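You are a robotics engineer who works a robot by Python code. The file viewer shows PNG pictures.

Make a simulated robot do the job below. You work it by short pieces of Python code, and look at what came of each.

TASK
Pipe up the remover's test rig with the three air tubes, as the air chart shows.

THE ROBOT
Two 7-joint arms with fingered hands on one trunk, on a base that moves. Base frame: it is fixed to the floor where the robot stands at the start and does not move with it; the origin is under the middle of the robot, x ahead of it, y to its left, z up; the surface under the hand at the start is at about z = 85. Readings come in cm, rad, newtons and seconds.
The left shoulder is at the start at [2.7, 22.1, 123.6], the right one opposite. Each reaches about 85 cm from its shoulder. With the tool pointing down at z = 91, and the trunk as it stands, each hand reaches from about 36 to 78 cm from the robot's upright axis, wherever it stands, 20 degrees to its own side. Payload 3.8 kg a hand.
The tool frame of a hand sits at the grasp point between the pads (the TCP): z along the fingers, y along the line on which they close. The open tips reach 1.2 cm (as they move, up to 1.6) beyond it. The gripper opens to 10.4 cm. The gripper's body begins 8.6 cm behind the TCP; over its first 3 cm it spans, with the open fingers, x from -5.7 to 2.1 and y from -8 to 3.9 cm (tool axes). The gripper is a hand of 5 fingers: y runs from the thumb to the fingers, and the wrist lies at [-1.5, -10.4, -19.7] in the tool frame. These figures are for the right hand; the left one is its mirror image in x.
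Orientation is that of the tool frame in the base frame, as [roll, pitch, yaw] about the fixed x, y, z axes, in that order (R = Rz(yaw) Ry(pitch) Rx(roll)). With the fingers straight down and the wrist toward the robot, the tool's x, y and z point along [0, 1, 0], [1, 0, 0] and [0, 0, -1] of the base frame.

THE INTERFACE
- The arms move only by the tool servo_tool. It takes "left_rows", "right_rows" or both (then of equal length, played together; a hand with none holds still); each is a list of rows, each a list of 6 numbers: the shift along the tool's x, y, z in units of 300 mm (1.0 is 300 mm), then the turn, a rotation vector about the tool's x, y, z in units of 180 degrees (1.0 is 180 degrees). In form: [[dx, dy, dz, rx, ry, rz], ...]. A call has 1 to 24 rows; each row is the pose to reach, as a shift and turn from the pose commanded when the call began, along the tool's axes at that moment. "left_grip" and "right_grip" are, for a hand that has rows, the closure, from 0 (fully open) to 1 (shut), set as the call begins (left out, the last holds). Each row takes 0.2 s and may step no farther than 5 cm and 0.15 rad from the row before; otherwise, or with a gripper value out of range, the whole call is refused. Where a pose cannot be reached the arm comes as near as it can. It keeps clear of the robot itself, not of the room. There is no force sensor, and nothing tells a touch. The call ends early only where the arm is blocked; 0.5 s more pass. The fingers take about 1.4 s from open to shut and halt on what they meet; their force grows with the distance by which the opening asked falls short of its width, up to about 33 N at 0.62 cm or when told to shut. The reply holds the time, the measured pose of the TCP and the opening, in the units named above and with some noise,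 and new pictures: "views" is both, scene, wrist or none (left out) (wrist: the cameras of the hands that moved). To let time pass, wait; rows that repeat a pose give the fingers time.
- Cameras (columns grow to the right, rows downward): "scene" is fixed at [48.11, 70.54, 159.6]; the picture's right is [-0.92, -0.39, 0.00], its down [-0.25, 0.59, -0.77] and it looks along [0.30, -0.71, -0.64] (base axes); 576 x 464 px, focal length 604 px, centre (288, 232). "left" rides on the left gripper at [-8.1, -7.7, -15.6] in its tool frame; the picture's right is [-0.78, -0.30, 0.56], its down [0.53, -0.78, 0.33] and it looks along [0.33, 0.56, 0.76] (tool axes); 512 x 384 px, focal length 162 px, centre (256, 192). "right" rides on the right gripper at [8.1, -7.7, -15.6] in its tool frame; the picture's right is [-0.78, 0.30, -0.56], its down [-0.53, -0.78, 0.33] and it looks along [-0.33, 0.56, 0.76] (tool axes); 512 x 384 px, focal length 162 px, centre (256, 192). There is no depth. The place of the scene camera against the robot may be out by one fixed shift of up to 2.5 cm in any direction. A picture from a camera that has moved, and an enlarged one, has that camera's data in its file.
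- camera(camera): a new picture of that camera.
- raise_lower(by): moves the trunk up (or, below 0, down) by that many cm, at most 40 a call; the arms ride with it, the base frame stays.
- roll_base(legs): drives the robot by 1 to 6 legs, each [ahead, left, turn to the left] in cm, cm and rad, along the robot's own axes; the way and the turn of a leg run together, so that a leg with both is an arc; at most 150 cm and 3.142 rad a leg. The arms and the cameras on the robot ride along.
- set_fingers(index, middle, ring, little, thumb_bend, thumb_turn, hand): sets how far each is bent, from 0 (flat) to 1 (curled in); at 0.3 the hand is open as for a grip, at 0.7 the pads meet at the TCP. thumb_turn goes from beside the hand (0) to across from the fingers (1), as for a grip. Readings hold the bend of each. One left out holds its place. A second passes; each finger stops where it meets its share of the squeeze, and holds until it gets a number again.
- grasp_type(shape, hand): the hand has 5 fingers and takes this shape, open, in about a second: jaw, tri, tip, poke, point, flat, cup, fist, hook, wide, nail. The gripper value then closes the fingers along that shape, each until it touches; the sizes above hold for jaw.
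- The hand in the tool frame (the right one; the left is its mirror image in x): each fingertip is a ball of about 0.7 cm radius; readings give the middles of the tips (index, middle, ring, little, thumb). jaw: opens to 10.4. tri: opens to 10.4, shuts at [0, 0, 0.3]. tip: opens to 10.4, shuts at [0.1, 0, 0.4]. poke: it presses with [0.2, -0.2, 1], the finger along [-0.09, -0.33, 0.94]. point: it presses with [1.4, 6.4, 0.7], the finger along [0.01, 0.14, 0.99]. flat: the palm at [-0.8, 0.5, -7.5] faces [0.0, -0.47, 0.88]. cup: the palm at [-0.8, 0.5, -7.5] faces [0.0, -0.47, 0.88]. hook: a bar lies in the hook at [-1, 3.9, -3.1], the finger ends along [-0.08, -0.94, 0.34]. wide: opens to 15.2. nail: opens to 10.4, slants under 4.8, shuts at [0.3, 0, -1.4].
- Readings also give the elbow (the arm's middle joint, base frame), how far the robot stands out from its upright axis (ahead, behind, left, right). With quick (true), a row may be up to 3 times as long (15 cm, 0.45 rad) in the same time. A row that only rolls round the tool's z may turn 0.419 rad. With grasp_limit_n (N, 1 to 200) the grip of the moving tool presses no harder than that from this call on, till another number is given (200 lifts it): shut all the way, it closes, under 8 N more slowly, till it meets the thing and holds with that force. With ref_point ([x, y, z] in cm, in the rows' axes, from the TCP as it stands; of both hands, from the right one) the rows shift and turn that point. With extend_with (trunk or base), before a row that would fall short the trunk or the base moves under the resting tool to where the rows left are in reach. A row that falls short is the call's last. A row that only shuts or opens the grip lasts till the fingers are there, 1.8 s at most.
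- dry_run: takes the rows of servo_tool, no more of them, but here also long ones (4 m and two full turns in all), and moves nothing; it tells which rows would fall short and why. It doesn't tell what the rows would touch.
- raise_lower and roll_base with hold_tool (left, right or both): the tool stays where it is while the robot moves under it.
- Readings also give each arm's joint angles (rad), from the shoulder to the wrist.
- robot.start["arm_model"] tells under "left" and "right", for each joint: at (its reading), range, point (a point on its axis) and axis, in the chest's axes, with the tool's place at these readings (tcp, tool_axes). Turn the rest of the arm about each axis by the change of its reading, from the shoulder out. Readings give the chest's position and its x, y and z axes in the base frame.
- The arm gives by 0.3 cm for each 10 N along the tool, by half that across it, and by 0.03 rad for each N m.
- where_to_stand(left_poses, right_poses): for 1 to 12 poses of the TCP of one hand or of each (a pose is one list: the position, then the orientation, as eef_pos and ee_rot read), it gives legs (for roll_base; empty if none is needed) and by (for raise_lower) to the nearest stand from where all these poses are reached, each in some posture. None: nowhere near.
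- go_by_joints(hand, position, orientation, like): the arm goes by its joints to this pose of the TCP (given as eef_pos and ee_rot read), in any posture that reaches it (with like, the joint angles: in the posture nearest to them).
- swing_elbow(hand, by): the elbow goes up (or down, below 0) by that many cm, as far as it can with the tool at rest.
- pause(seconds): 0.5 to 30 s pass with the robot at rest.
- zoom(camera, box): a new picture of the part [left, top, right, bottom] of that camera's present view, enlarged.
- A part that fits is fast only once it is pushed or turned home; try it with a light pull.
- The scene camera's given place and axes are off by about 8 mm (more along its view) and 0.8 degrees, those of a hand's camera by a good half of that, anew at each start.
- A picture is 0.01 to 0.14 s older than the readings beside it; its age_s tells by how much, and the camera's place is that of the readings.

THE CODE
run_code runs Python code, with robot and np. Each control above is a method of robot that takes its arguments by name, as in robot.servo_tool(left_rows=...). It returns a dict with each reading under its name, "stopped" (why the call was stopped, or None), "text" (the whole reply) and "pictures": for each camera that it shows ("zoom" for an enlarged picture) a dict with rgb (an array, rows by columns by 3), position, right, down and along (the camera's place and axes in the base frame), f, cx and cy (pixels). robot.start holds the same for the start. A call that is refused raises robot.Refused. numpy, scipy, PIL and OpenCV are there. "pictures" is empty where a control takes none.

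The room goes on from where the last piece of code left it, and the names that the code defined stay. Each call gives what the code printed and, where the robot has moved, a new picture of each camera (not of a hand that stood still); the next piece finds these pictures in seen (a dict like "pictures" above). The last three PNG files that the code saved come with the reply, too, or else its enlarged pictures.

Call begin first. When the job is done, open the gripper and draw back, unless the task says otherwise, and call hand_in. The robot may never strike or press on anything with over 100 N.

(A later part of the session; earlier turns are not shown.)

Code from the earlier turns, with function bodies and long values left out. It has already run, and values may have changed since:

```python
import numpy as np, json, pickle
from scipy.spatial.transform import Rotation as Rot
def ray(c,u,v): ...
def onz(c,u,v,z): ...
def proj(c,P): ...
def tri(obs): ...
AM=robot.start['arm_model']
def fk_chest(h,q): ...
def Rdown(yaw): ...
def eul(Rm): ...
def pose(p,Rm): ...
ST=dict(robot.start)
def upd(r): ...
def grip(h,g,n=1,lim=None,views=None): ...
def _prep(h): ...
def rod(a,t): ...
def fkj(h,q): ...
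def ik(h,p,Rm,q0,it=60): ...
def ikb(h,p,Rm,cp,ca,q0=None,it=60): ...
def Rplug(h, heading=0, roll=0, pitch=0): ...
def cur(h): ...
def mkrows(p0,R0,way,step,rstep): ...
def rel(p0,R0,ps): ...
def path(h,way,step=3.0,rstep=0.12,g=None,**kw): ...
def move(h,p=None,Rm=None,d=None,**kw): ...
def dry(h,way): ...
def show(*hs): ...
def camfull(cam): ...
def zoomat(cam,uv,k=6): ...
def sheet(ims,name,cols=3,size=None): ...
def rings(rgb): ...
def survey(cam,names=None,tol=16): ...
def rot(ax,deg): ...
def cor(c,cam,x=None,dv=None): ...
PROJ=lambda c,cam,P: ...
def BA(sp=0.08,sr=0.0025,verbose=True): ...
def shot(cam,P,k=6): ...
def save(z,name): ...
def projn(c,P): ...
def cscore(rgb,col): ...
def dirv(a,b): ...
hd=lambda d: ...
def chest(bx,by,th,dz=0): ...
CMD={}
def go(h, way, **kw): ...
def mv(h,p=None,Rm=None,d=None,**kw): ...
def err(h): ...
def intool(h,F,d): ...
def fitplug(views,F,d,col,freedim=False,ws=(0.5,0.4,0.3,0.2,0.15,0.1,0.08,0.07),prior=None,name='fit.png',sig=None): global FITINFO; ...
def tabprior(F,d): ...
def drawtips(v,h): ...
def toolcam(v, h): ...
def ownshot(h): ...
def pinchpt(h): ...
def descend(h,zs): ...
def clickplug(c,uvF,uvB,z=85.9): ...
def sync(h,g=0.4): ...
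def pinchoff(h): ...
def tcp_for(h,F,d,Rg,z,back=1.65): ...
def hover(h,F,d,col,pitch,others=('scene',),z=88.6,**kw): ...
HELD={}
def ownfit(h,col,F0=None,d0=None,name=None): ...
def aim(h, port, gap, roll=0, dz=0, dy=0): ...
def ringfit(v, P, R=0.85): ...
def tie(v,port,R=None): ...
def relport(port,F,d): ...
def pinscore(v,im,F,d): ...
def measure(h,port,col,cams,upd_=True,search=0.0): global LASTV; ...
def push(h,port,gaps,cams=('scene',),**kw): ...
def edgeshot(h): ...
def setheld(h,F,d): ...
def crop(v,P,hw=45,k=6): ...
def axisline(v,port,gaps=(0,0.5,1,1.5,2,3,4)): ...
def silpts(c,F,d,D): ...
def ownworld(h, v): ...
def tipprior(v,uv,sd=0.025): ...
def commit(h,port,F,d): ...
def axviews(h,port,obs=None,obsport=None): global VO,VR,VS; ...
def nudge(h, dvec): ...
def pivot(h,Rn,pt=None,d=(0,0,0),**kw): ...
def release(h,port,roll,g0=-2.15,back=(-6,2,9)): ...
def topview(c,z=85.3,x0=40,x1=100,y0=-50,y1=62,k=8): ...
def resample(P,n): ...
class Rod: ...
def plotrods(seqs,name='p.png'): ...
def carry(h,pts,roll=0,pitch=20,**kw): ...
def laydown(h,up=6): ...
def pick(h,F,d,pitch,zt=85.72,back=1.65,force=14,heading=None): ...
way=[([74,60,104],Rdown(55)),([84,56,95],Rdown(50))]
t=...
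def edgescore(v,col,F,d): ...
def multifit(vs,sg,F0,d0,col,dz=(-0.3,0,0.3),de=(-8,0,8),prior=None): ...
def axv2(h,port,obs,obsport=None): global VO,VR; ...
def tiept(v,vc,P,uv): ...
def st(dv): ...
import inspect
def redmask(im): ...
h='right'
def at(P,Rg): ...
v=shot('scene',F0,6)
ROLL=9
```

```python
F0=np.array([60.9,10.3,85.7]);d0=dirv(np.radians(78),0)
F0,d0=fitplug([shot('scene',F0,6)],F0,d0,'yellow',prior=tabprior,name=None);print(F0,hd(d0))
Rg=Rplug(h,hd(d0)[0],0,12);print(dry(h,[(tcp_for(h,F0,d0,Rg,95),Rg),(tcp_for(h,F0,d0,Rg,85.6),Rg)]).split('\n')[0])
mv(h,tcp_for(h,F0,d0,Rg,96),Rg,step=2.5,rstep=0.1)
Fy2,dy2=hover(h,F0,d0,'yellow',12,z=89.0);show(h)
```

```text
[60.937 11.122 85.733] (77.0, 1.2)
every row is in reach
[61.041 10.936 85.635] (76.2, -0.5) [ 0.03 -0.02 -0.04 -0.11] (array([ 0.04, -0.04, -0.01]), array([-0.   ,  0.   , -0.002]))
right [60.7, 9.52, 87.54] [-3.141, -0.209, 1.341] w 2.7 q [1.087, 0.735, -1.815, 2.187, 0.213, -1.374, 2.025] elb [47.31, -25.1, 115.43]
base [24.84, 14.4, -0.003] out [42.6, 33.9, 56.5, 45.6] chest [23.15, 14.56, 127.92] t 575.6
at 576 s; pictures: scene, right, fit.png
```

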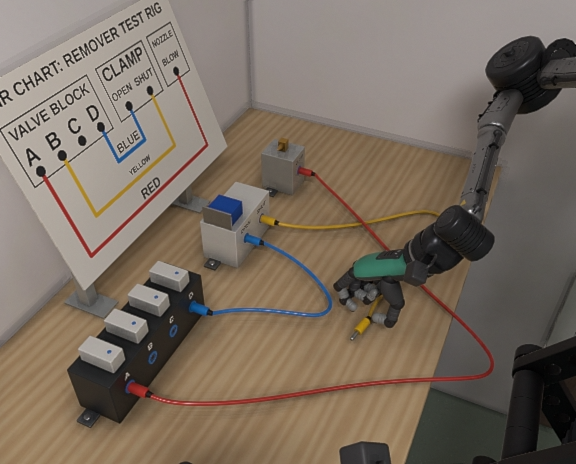

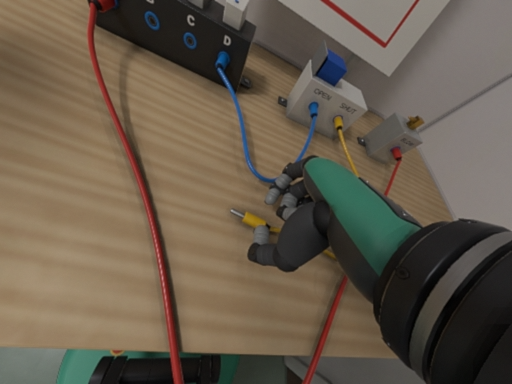

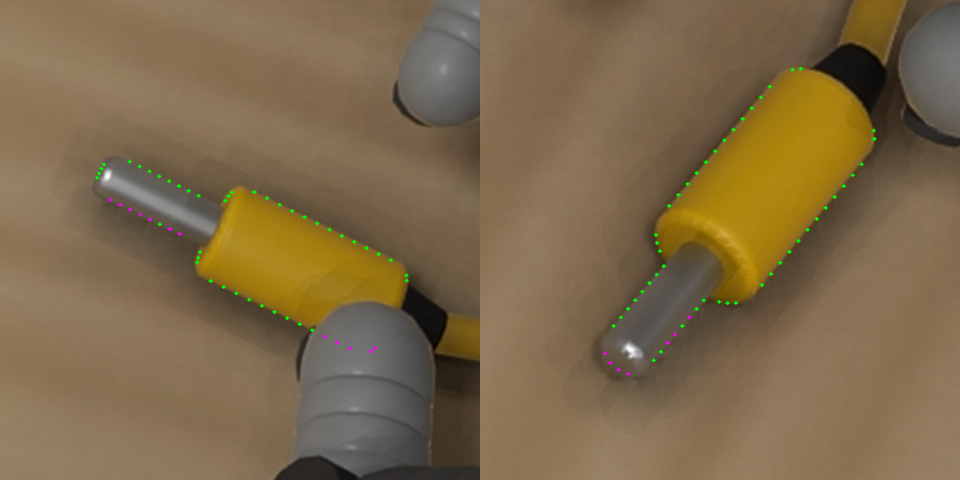

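```python
ims=pick(h,Fy2,dy2,12,zt=85.62,back=1.6,force=14)
carry(h,[(60.9,10,87.2,76),(63,15.5,88,68),(68,20.5,88,55),(75,26,88,40)],pitch=12,step=1.0)
ims.append(ownshot(h)['rgb'])
sheet(ims[1:],'s.png')
sheet([topview(cor(camfull('scene'),'scene'))],'c.png')
```

```text
pinch [60.708  9.46  85.596] [0.1  0.05 0.03]
1.55 [0.25, 1.29, -1.4] [0.31, -1.66, -1.51]
0.75 [0.44, 1.02, -1.48] [0.31, -1.32, -1.46]
right w 0.71 [0.46, 1.04, -1.18] [0.31, -1.46, -1.47] q [1.035, -0.206, -1.531, 0.974, 0.372, -1.58, 2.215] elb [50.45, 1.42, 112.98]
at 585 s; pictures: scene, right, s.png, c.png
```

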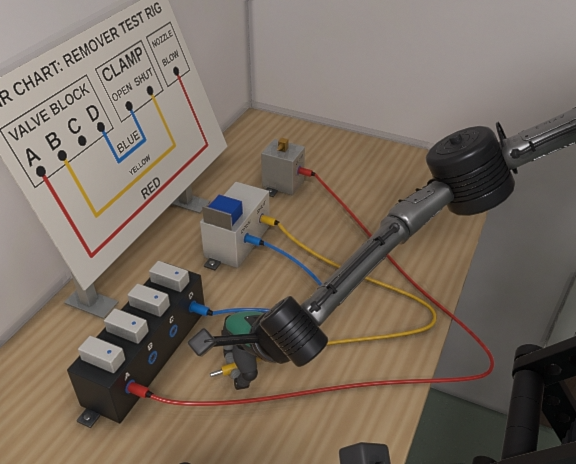

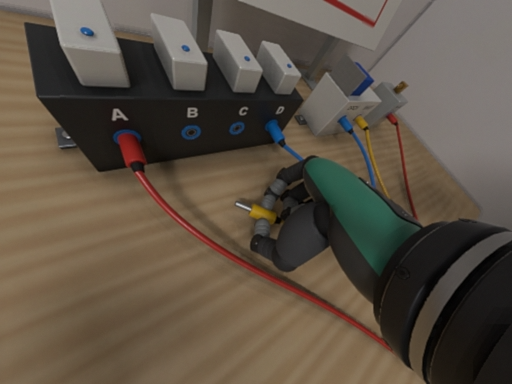

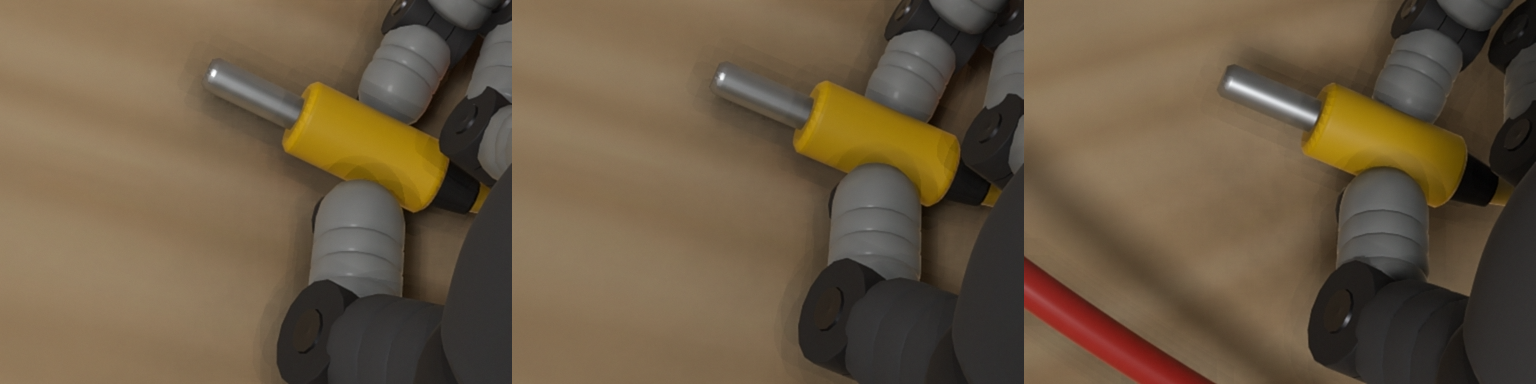

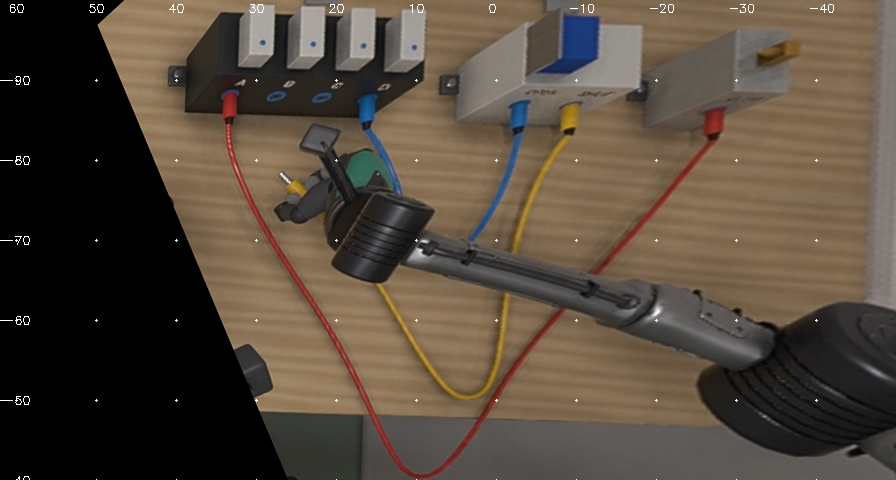

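```python
carry(h,[(76.5,26,87,28)],pitch=12,step=1.0)
laydown(h,up=5)
v=shot('right',np.array([78,27,85.7]),5)
F0=np.array([77.8,26.8,85.7]);d0=dirv(np.radians(32),0)
Fy2,dy2=fitplug([v,shot('scene',F0,6)],F0,d0,'yellow',prior=tabprior,sig=[0.06,0.2]);print(Fy2,hd(dy2))
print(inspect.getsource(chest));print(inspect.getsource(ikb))
```

```text
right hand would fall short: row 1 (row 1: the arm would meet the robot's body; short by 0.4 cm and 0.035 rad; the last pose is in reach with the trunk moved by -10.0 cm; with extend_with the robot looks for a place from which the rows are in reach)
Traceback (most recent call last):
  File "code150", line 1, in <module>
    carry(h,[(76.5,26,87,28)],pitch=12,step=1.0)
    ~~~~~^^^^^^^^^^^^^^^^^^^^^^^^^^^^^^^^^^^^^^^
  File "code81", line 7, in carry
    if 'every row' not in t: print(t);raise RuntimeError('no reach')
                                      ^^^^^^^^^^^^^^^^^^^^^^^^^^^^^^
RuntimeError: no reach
at 585 s; pictures: scene
```

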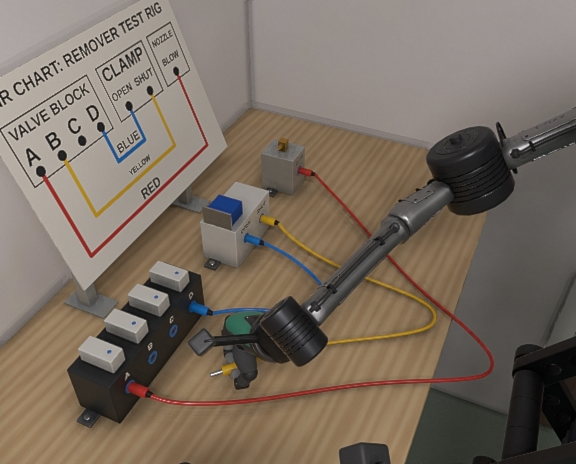

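```python
print(dry(h,[(CMD[h][0]+[0,0,-2.1],CMD[h][1])]).split('\n')[0])
laydown(h,up=4)
F0=np.array([76.3,27.0,85.7]);d0=dirv(np.radians(40),0)
Fy2,dy2=fitplug([shot('right',F0,5),shot('scene',F0,6)],F0,d0,'yellow',prior=tabprior,sig=[0.06,0.2]);print(Fy2,hd(dy2))
```

```text
every row is in reach
[76.197 27.183 85.652] (42.7, -0.6)
at 590 s; pictures: scene, right, fit.png
```

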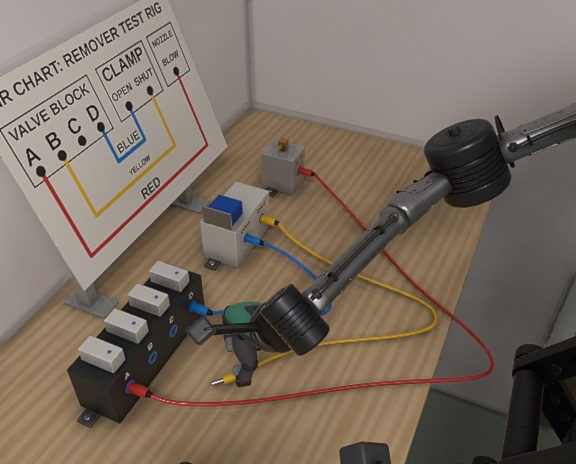

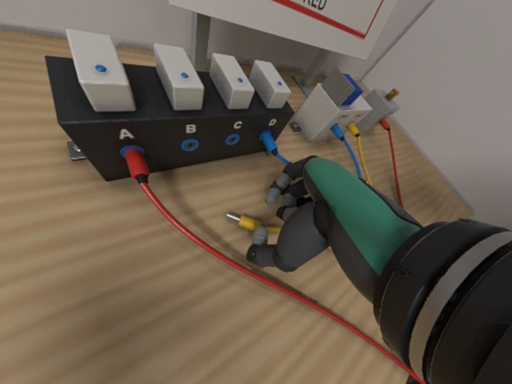

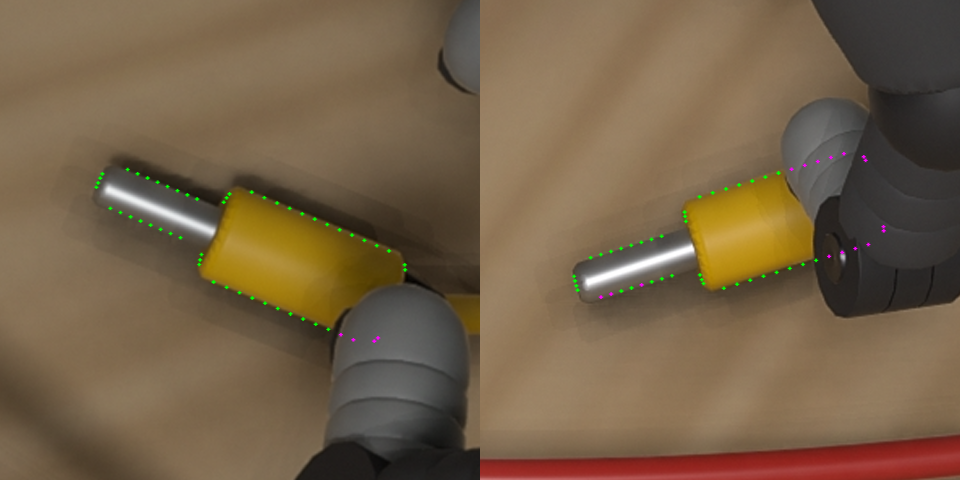

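```python
print(AM['left']['range'] if 'range' in AM['left'] else AM['left'].keys())
HL=dict(HELD)
HELD['right']=(np.array([1.8,-0.1,-0.8]),np.array([0.96,0.0,0.28]));HELD['left']=(np.array([-1.8,-0.1,-0.8]),np.array([-0.96,0.0,0.28]))
for b in ((26.6,30,8,4),(26.6,32,8,4),(26.6,35.6,8,4),(26.6,33,0,4)):
    cp,ca=chest(*b);Rg=Rplug('right',40,0,17)
    ps=[(tcp_for('right',Fy2,dy2,Rg,85.6),Rg),aim('right','B',3,roll=8),aim('right','B',-3.2,roll=8)]
    print('R',b,[('%.1f %.2f'%(e,m),q.round(2).tolist()) for q,e,m,P in [ikb('right',*x,cp,ca,q0=ST['right_joint angles']) for x in ps]])
q0=np.array([1.1,0.4,-1.42,1.13,0.6,-1.75,2.67])
for b in ((26.6,14,0,4),(26.6,8,0,4),(26.6,0,0,4)):
  for hh in (30,40):
    cp,ca=chest(*b);Rg=Rplug('left',hh,0,17)
    ps=[(tcp_for('left',Fy2,dy2,Rg,85.6),Rg),aim('left','B',-3.2,roll=8)]
    print('L',b,hh,[('%.1f %.2f'%(e,m),q.round(2).tolist()) for q,e,m,P in [ikb('left',*x,cp,ca,q0=q0*[1,1,1,1,1,1,-1]) for x in ps]])
HELD.update(HL)
```

```text
[[-1.15192, 2.96706], [-0.40143, 2.56563], [-2.56563, 2.56563], [0.03491, 2.51327], [-2.86234, 2.86234], [-2.00713, 2.00713], [-3.00197, 3.00197]]
R (26.6, 30, 8, 4) [('0.0 0.41', [0.33, 0.28, -0.78, 1.73, -0.3, -1.6, 1.85]), ('0.0 0.10', [0.57, -0.2, -0.51, 1.23, -0.48, -1.9, 2.26]), ('0.0 0.22', [0.9, -0.09, -0.77, 0.87, -0.04, -1.79, 2.42])]
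R (26.6, 32, 8, 4) [('0.0 0.42', [0.32, 0.35, -0.78, 1.77, -0.26, -1.59, 1.86]), ('0.0 0.11', [0.53, -0.18, -0.46, 1.3, -0.52, -1.9, 2.2]), ('0.0 0.20', [0.84, -0.06, -0.7, 0.96, -0.11, -1.8, 2.37])]
R (26.6, 35.6, 8, 4) [('0.0 0.44', [0.31, 0.48, -0.78, 1.83, -0.17, -1.56, 1.89]), ('0.0 0.12', [0.47, -0.14, -0.4, 1.41, -0.55, -1.89, 2.12]), ('0.0 0.19', [0.76, 0.01, -0.62, 1.09, -0.17, -1.82, 2.29])]
R (26.6, 33, 0, 4) [('0.0 0.47', [0.43, 0.29, -0.89, 1.67, -0.22, -1.54, 1.83]), ('0.0 0.13', [0.67, -0.16, -0.71, 1.16, -0.27, -1.88, 2.31]), ('0.0 0.25', [1.02, -0.15, -1.0, 0.73, 0.16, -1.69, 2.44])]
L (26.6, 14, 0, 4) 30 [('0.0 0.01', [1.39, 0.1, -2.03, 1.09, 1.33, -1.7, -2.99]), ('15.0 0.00', [1.74, 0.19, -2.42, 1.23, 1.46, -1.14, -3.0])]
L (26.6, 14, 0, 4) 40 [('0.0 0.06', [1.34, 0.06, -1.97, 0.95, 1.37, -1.75, -2.94]), ('15.0 0.00', [1.74, 0.19, -2.42, 1.23, 1.46, -1.14, -3.0])]
L (26.6, 8, 0, 4) 30 [('0.1 0.00', [1.43, 0.27, -2.06, 1.23, 1.3, -1.65, -3.0]), ('15.8 0.00', [1.79, 0.29, -2.51, 1.3, 1.45, -1.05, -3.0])]
L (26.6, 8, 0, 4) 40 [('0.0 0.06', [1.38, 0.24, -2.0, 1.11, 1.36, -1.7, -2.94]), ('15.8 0.00', [1.79, 0.29, -2.51, 1.3, 1.45, -1.05, -3.0])]
L (26.6, 0, 0, 4) 30 [('1.7 0.00', [1.49, 0.46, -2.15, 1.35, 1.27, -1.56, -3.0]), ('18.6 0.00', [1.84, 0.43, -2.57, 1.33, 1.44, -0.94, -3.0])]
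L (26.6, 0, 0, 4) 40 [('0.1 0.00', [1.42, 0.44, -2.03, 1.23, 1.3, -1.65, -3.0]), ('18.6 0.00', [1.84, 0.43, -2.57, 1.33, 1.44, -0.94, -3.0])]
at 590 s; pictures: none, as the robot has not moved
```

```python
mv('right',d=[0,-1,8],step=2.5)
mv('right',[68,4,102],Rplug('right',40,0,12),step=3)
sync('left');w=[([67,40,108],Rdown(45))];print(dry('left',w).split('\n')[0]);go('left',w)
r=upd(robot.roll_base(legs=[[1.7,18.6,0],[0,0,0.14]]));CMD['left']=CMD['right']=None
print(r['stopped']);show('right','left')
```

```text
every row is in reach
None
right [70.66, 28.98, 102.24] [3.135, -0.208, 0.838] w 2.91 q [1.265, 0.681, -1.463, 2.159, 0.667, -1.913, 2.265] elb [57.04, -1.28, 119.96]
left [64.98, 64.39, 107.88] [3.141, 0.0, 0.918] w 2.68 q [1.187, 1.475, -1.143, 2.117, 1.655, -0.965, -0.185] elb [27.16, 84.76, 126.58]
base [27.14, 33.29, 0.129] out [47.9, 32.9, 58.0, 43.4] chest [24.76, 33.19, 127.99] t 597.0
at 597 s; pictures: scene, right, left
```

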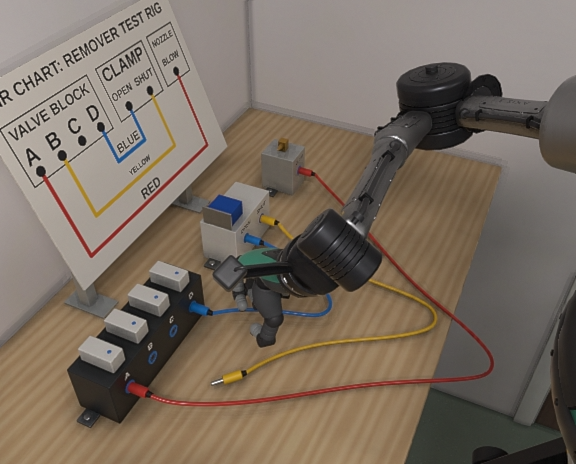

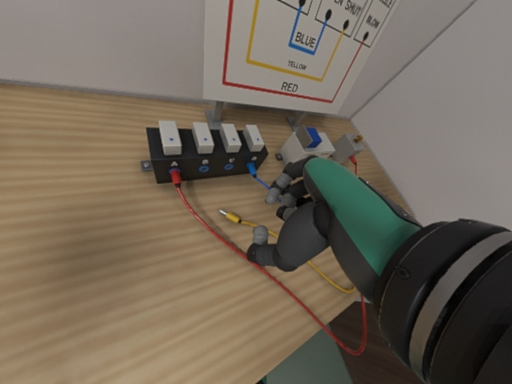

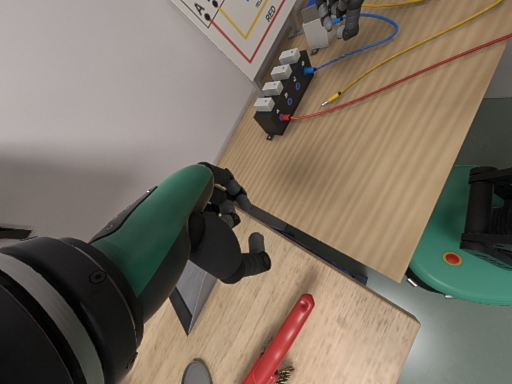

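```python
sync('left');way=[([74,58,104],Rdown(52)),([84,55.5,91],Rdown(50))]
t=dry('left',way).split('\n')[0];print(t)
if 'every' in t: go('left',way,step=2.5)
sync(h);grip(h,0.76,n=2)
Fy2,dy2=hover(h,Fy2,dy2,'yellow',17,others=('left','scene'),z=89.0);show(h)
HELD['right']=(np.array([1.8,-0.1,-0.8]),np.array([0.96,0.0,0.28]))
for ro in (5,9,13): print(ro,dry(h,[aim(h,'B',3,roll=ro),aim(h,'B',-3.2,roll=ro)]).split('\n')[0])
```

```text
Traceback (most recent call last):
  File "code154", line 1, in <module>
    sync('left');way=[([74,58,104],Rdown(52)),([84,55.5,91],Rdown(50))]
    ~~~~^^^^^^^^
  File "code51", line 3, in sync
    p,Rm=cur(h);p0,R0=CMD[h]
                ^^^^^
TypeError: cannot unpack non-iterable NoneType object
at 597 s; pictures: none, as the robot has not moved
```

```python
CMD['left']=cur('left');CMD['right']=cur('right')
way=[([74,58,104],Rdown(52)),([84,55.5,91],Rdown(50))]
t=dry('left',way).split('\n')[0];print(t)
if 'every' in t: go('left',way,step=2.5)
grip(h,0.76,n=2)
Fy2,dy2=hover(h,Fy2,dy2,'yellow',17,others=('left','scene'),z=89.0);show(h)
HELD['right']=(np.array([1.8,-0.1,-0.8]),np.array([0.96,0.0,0.28]))
for ro in (5,9,13): print(ro,dry(h,[aim(h,'B',3,roll=ro),aim(h,'B',-3.2,roll=ro)]).split('\n')[0])
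```

```text
every row is in reach
[76.249 27.138 85.64 ] (41.7, -3.0) [-0.   -0.08 -0.   -0.13  0.04 -0.16] (array([-0.01, -0.02, -0.08]), array([ 0.003, -0.001,  0.002]))
right [75.15, 26.14, 87.43] [-3.139, -0.301, 0.748] w 2.48 q [1.066, 0.689, -1.623, 1.873, 0.377, -1.557, 2.405] elb [54.79, -1.97, 115.41]
base [26.92, 33.16, 0.136] out [65.8, 32.9, 44.4, 44.7] chest [24.9, 32.91, 127.87] t 604.3
5 every row is in reach
9 every row is in reach
13 every row is in reach
at 604 s; pictures: scene, right, left, fit.png
```

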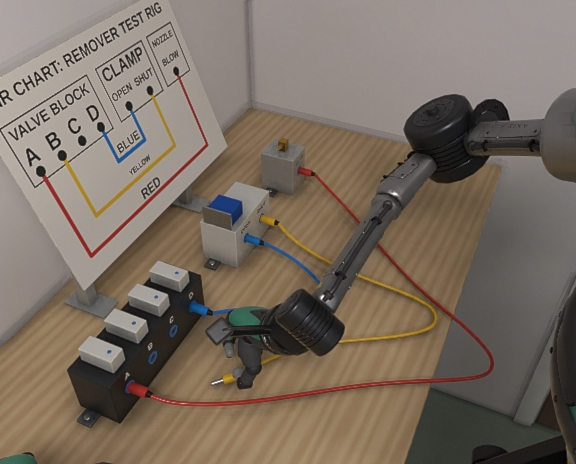

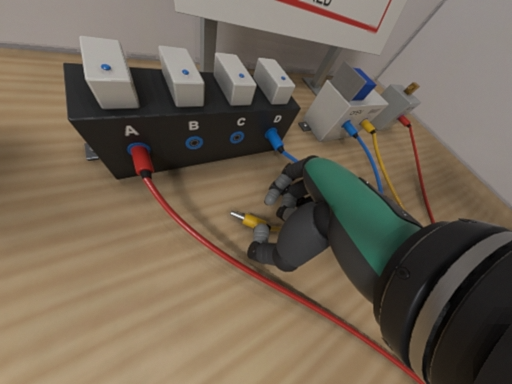

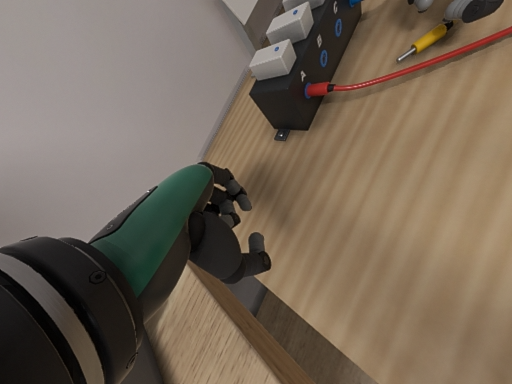

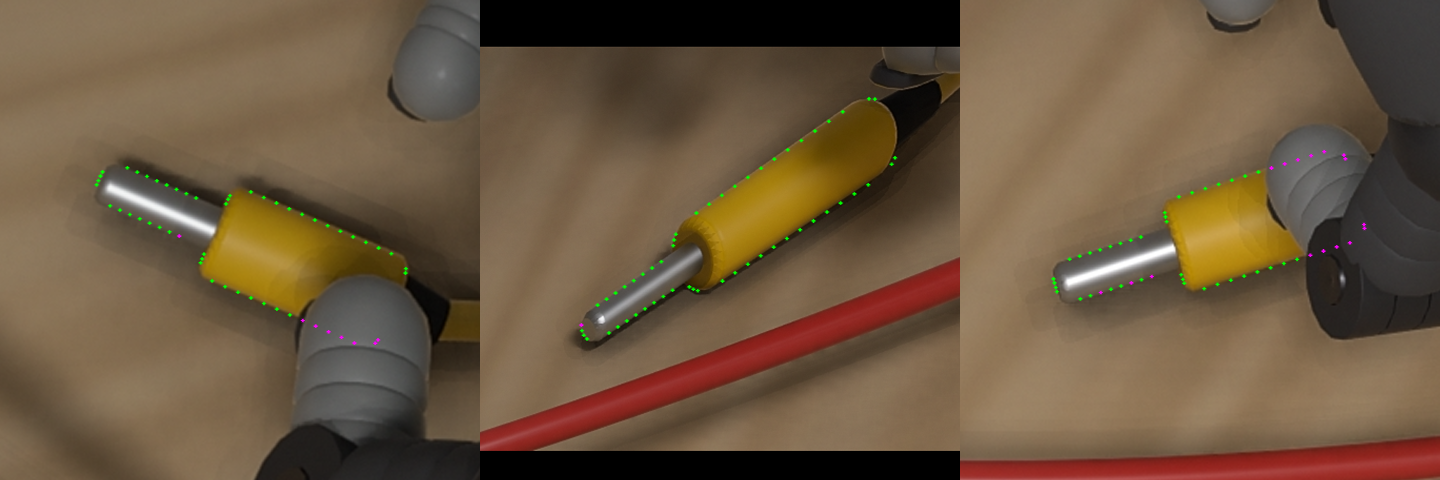

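```python
dy2=dirv(np.radians(42),0);Fy2=np.array([76.23,27.15,85.68])
ims=pick(h,Fy2,dy2,17,zt=85.6,back=1.75,force=15,heading=40)
ROLL=7
carry(h,[(75.2,26.2,87,40),(76.5,28,89,20,3)],pitch=17,step=0.8)
mv(h,*aim(h,'B',3.0,ROLL),step=0.6,rstep=0.05);print(err(h),ST[h+'_grip_width'])
ims.append(ownshot(h)['rgb'])
F,d=measure(h,'B','yellow',('right','left'),search=0.7)
sheet(ims[1:]+[v['rgb'] for v in LASTV],'s.png');show(h)
```

```text
pinch [74.959 26.024 85.794] [0.01 0.05 0.17]
1.49 [0.27, 1.24, -1.39] [0.3, -1.59, -1.51]
0.89 [0.36, 0.99, -1.39] [0.25, -1.32, -1.55]
right w 0.79 [0.41, 1.06, -1.23] [0.28, -1.34, -1.44] q [1.016, 0.473, -1.48, 1.628, 0.489, -1.778, 2.623] elb [56.04, 4.13, 112.92]
(array([-0.09, -0.03, -0.06]), array([-0.002,  0.   ,  0.002])) 0.79
right ([-0.06, -0.0], 0.4); left ([-0.03, 0.01], 0.59); depth shift 0.18
 gap 3.01  dy 0.14 dz -0.33  yaw 3.2 elev -1.8 off [-0.03 -0.01  0.03  0.  ] sd [0.018 0.03  0.035 0.006 0.01 ]
 held (array([ 1.771, -0.26 , -0.705]), array([ 0.94 , -0.087,  0.33 ])) was (array([ 1.858, -0.256, -0.963]), array([ 0.955, -0.035,  0.295]))
right [79.27, 30.32, 87.97] [-3.011, -0.293, -0.104] w 0.79 q [1.016, 0.248, -1.342, 1.286, 0.578, -1.878, 2.84] elb [56.88, 10.46, 112.21]
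base [26.92, 33.16, 0.136] out [65.8, 32.9, 44.4, 33.8] chest [24.89, 32.91, 127.93] t 612.6
at 613 s; pictures: scene, right, fit.png, s.png
```

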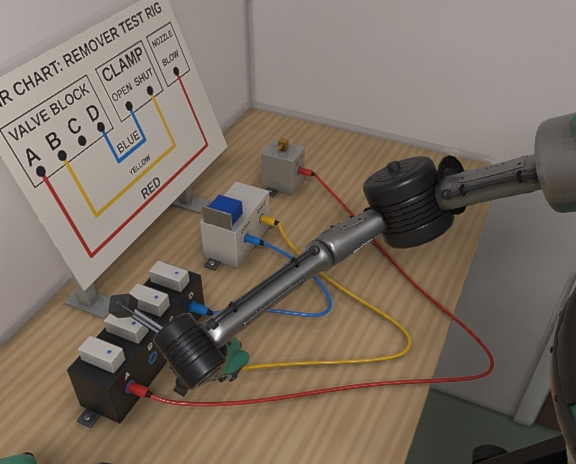

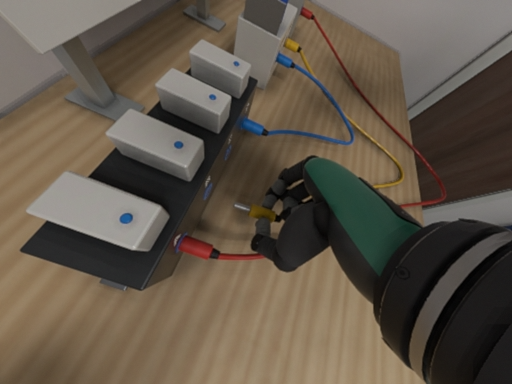

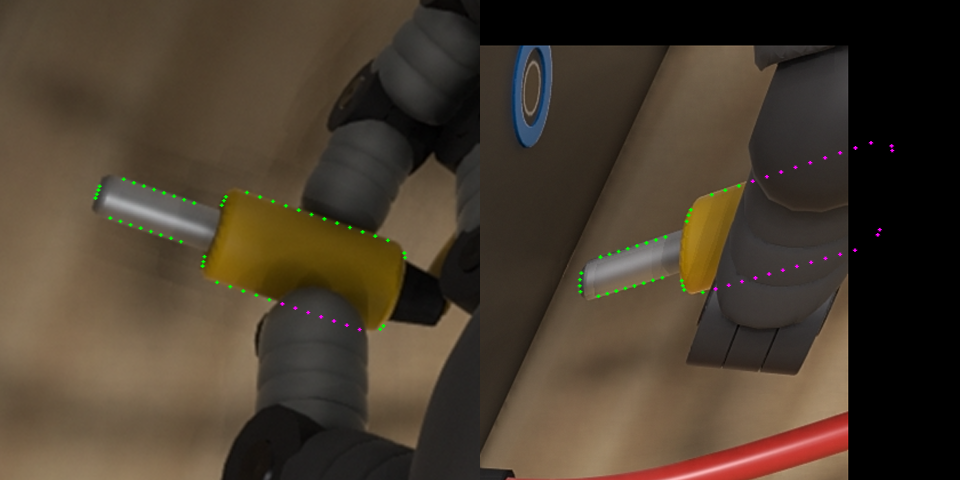

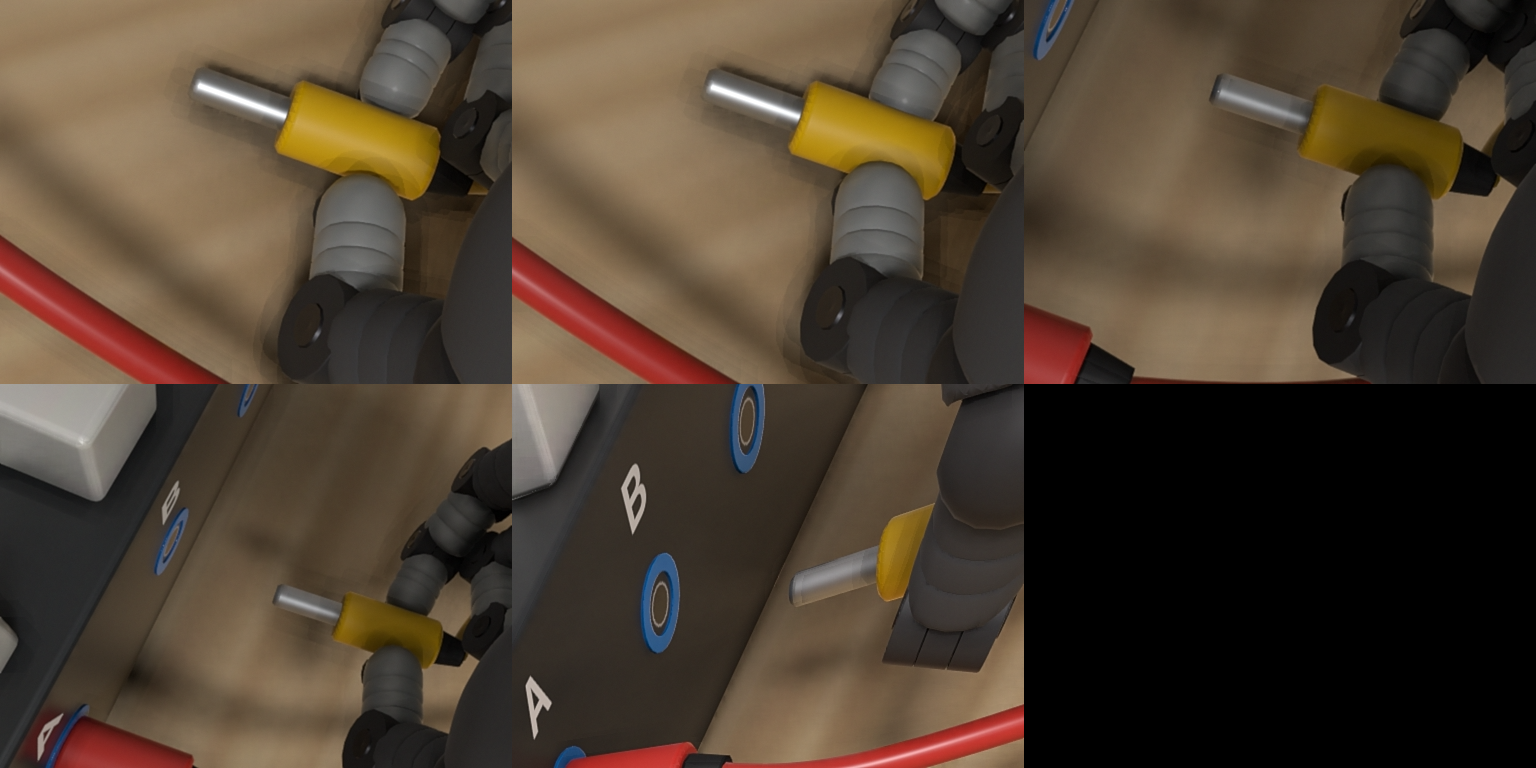

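```python
print(dry(h,[aim(h,'B',1.7,roll=ROLL),aim(h,'B',-3.2,roll=ROLL)]).split('\n')[0])
mv(h,*aim(h,'B',1.7,ROLL),step=0.5,rstep=0.04);print(err(h),ST[h+'_grip_width'],ST['right_joint angles'])
F,d=measure(h,'B','yellow',('right','left'),search=0.4)
sheet([v['rgb'] for v in LASTV],'s.png')
```

```text
every row is in reach
(array([-0.18,  0.01, -0.04]), array([-0.003, -0.002, -0.002])) 0.79 [1.025, 0.215, -1.326, 1.218, 0.56, -1.866, 2.873]
right ([0.07, -0.15], 0.34); left ([-0.03, 0.02], 0.56); depth shift -0.04
 gap 1.69  dy -0.00 dz 0.03  yaw -0.5 elev 0.0 off [-0.01 -0.01  0.02  0.01] sd [0.018 0.03  0.035 0.005 0.01 ]
 held (array([ 1.785, -0.278, -0.733]), array([ 0.941, -0.079,  0.329])) was (array([ 1.771, -0.26 , -0.705]), array([ 0.94 , -0.087,  0.33 ]))
at 614 s; pictures: scene, right, fit.png, s.png
```

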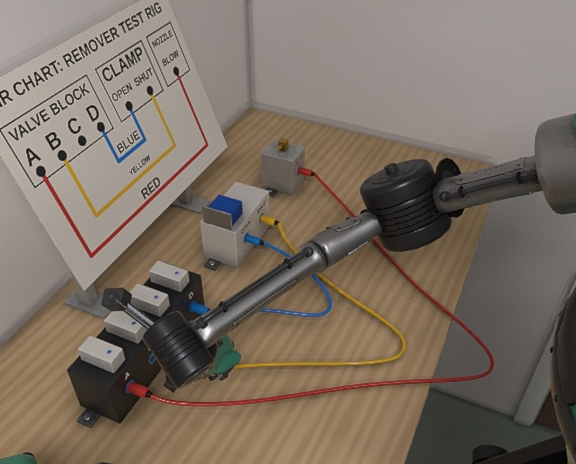

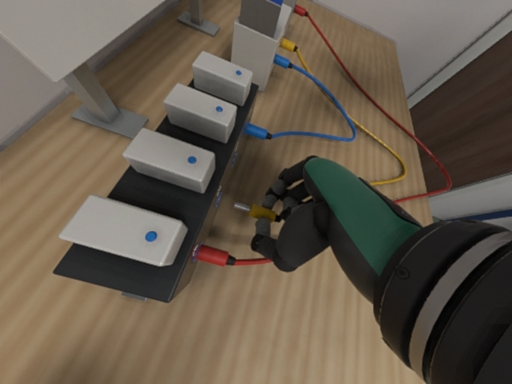

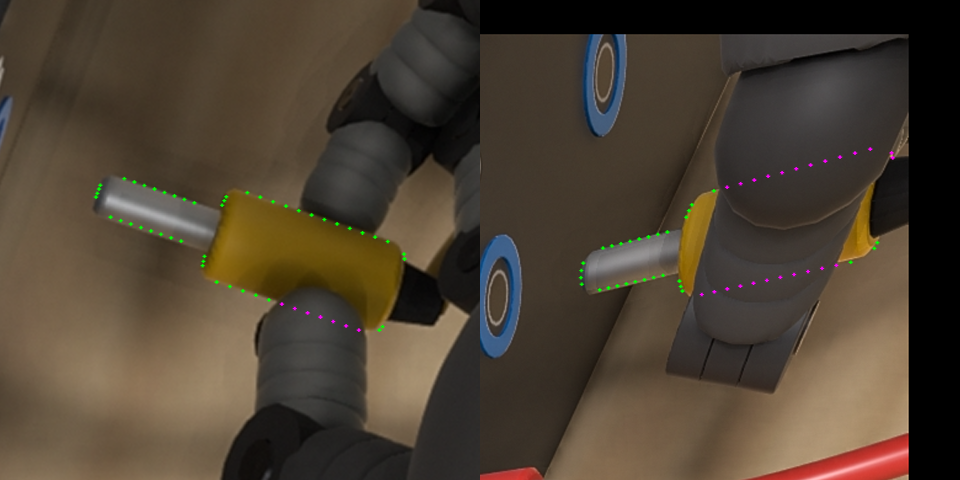

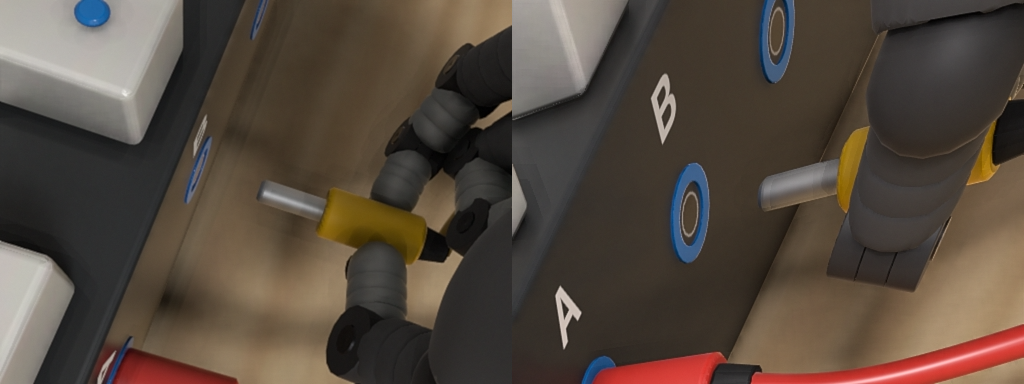

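```python
mv(h,*aim(h,'B',0.45,ROLL),step=0.4,rstep=0.04);print(err(h),ST[h+'_grip_width'],ST['right_joint angles'])
axv2(h,'B','left')
```

```text
(array([ 0.03, -0.03, -0.06]), array([-0.002, -0.   , -0.001])) 0.79 [1.04, 0.197, -1.323, 1.157, 0.557, -1.836, 2.834]
left ([-0.04, 0.01], 0.57)
at 615 s; pictures: scene, right, s.png
```

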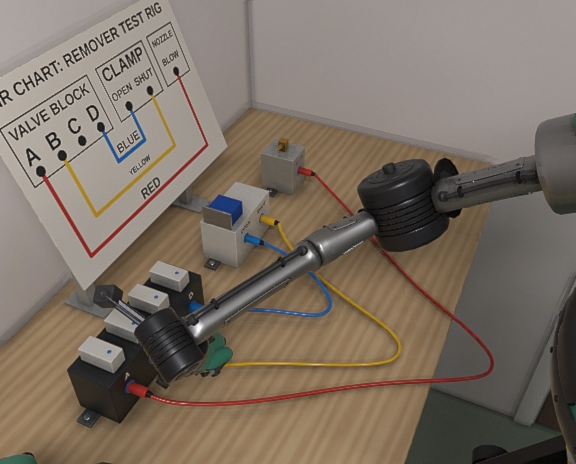

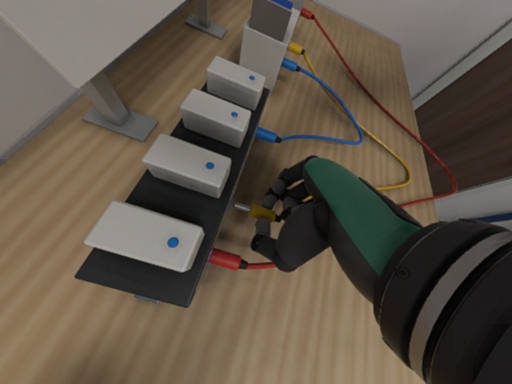

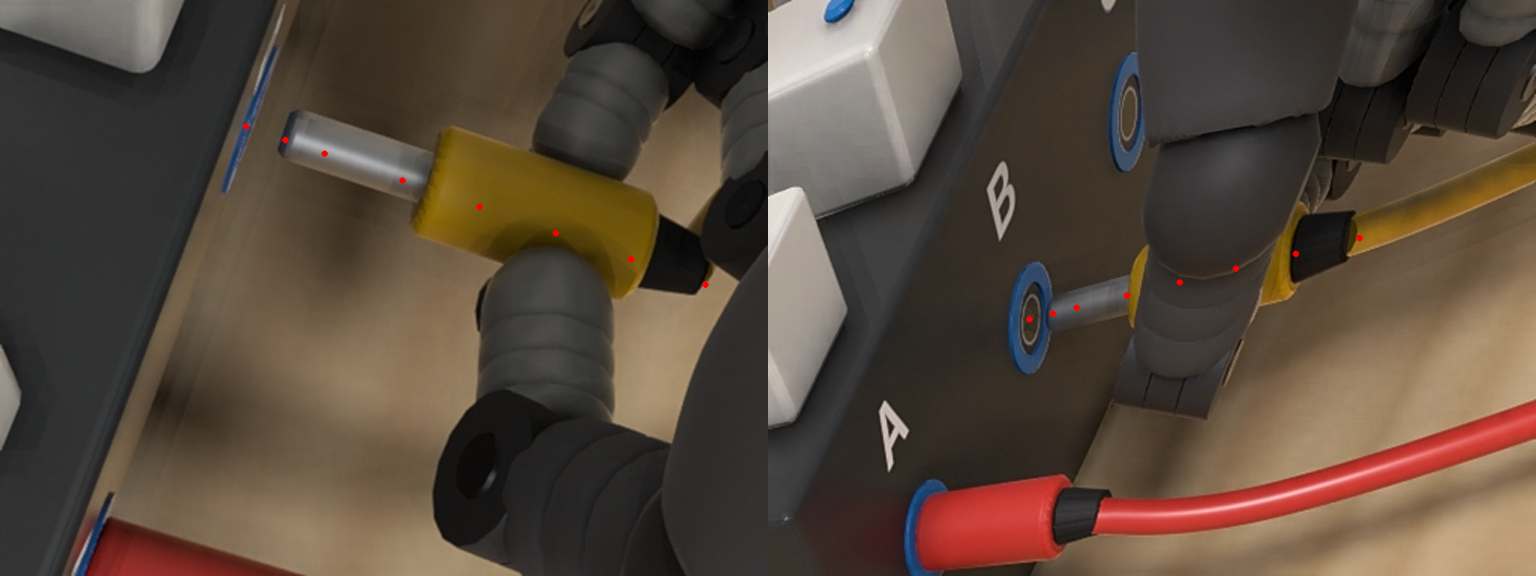

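```python
push(h,'B',[0.1,-0.5,-1.1],cams=('left',),roll=ROLL)
```

```text
gap cmd 0.1 err (array([-0.12, -0.1 ,  0.07]), array([-0.002, -0.   , -0.001])) w 0.79 [0.41, 1.06, -1.23] [0.28, -1.34, -1.44]
gap cmd -0.5 err (array([-0.1 ,  0.02, -0.13]), array([-0.002, -0.   ,  0.001])) w 0.87 [0.39, 0.96, -1.45] [0.42, -1.31, -1.43]
gap cmd -1.1 err (array([-0.34,  0.01, -0.01]), array([-0.006, -0.004, -0.   ])) w 0.81 [0.32, 0.95, -1.3] [0.16, -1.35, -1.54]
at 618 s; pictures: scene, right, s.png
```

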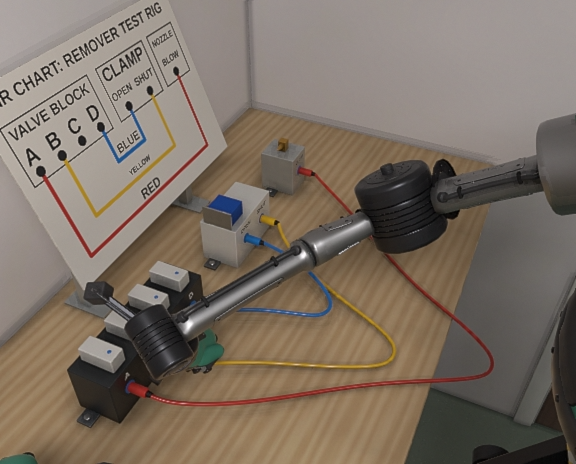

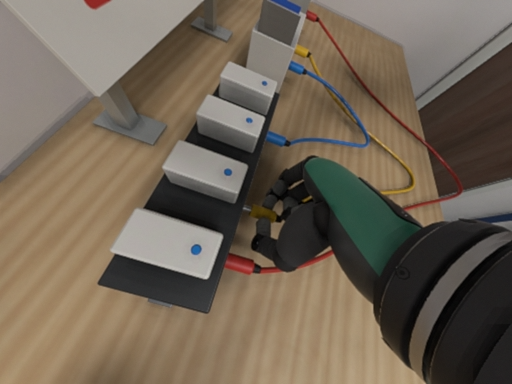

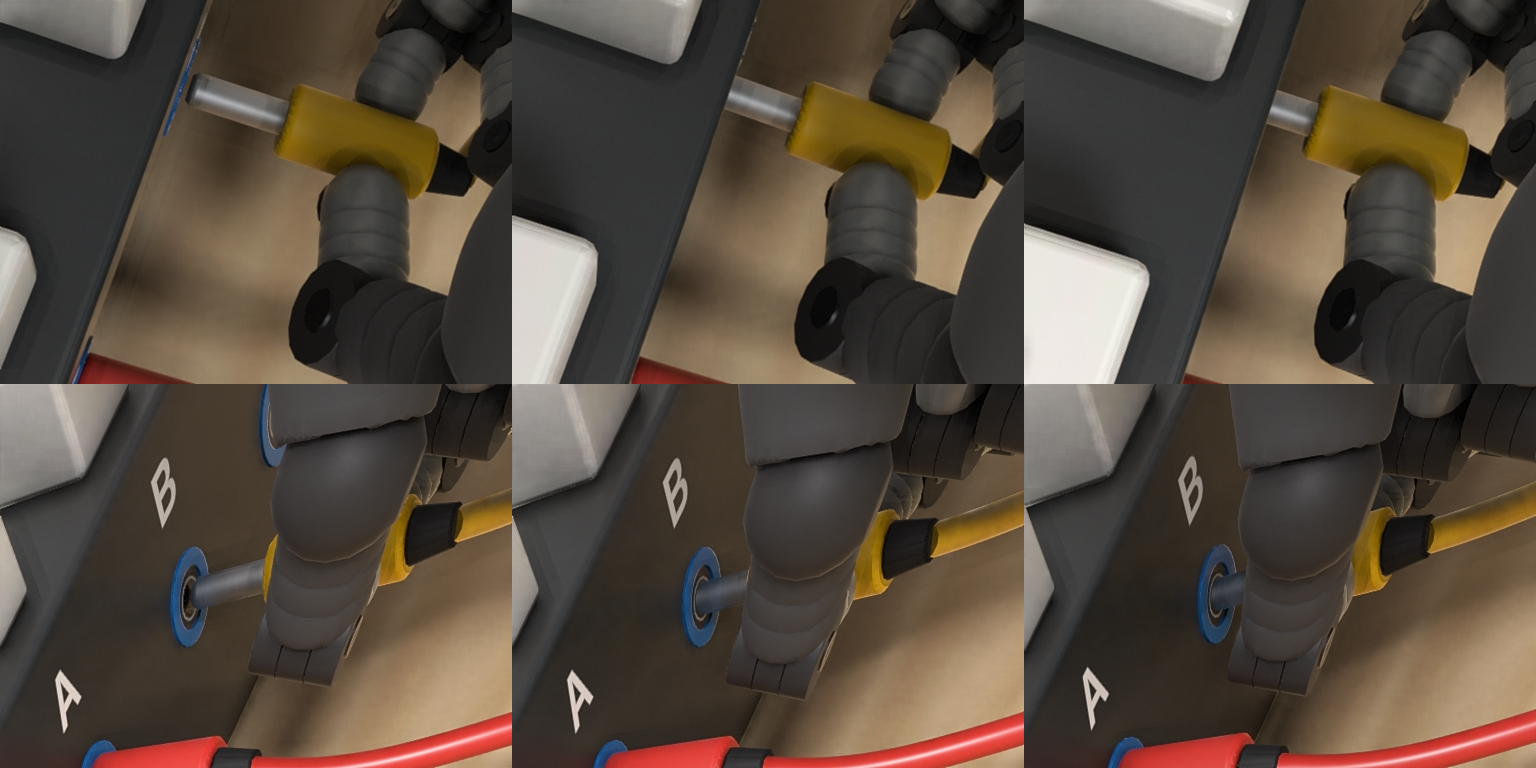

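```python
Rn=Rot.from_euler('z',4,degrees=True).as_matrix()@CMD[h][1]
pivot(h,Rn);print(err(h),ST[h+'_grip_width'])
grip(h,1.0,n=2,lim=22)
push(h,'B',[-1.9,-2.5,-2.9],cams=('left',),roll=ROLL)
```

```text
(array([-0.29, -0.  , -0.02]), array([-0.006, -0.004, -0.008])) 0.82
gap cmd -1.9 err (array([-0.51,  0.08, -0.22]), array([-0.007,  0.003, -0.002])) w 0.74 [0.38, 1.0, -1.37] [0.19, -1.21, -1.59]
gap cmd -2.5 err (array([-0.57,  0.01, -0.14]), array([-0.009, -0.001, -0.002])) w 0.78 [0.38, 1.0, -1.37] [0.11, -1.23, -1.56]
gap cmd -2.9 err (array([-0.77,  0.03, -0.12]), array([-0.009, -0.001, -0.002])) w 0.78 [0.38, 1.0, -1.37] [0.11, -1.23, -1.56]
at 622 s; pictures: scene, right, s.png
```

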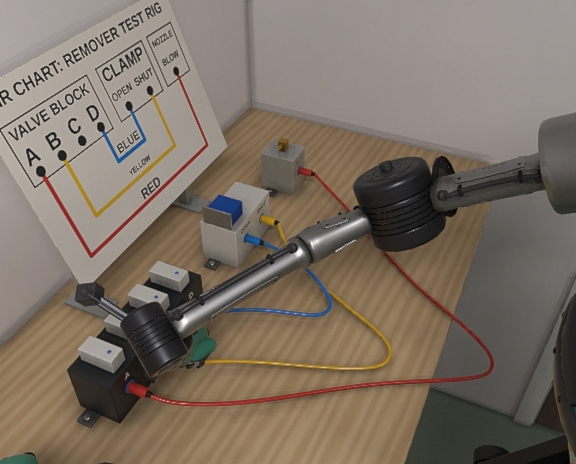

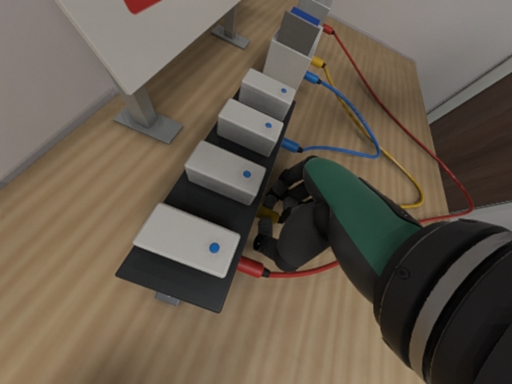

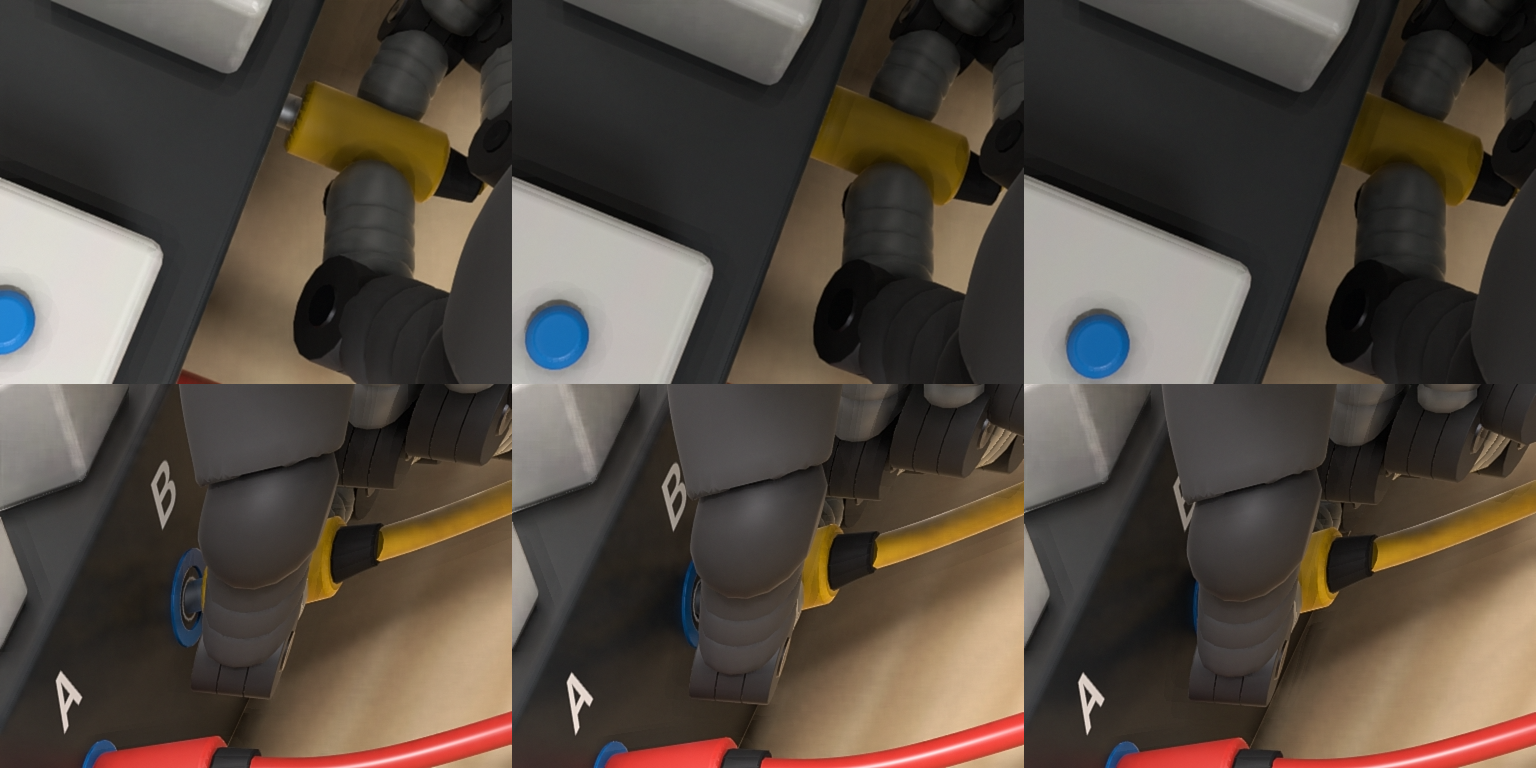

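```python
push(h,'B',[-3.1,-3.3,-2.35],cams=('left',),roll=ROLL)
```

```text
gap cmd -3.1 err (array([-0.92, -0.1 , -0.1 ]), array([-0.009,  0.001, -0.001])) w 0.78 [0.38, 1.0, -1.37] [0.0, -1.17, -1.62]
gap cmd -3.3 err (array([-0.95,  0.02, -0.06]), array([-0.008,  0.001, -0.004])) w 0.75 [0.38, 1.0, -1.37] [-0.24, -1.12, -1.6]
gap cmd -2.35 err (array([-0.11,  0.05, -0.09]), array([-0.008, -0.002, -0.005])) w 0.7 [0.38, 1.0, -1.37] [0.05, -1.19, -1.59]
at 624 s; pictures: scene, s.png
```

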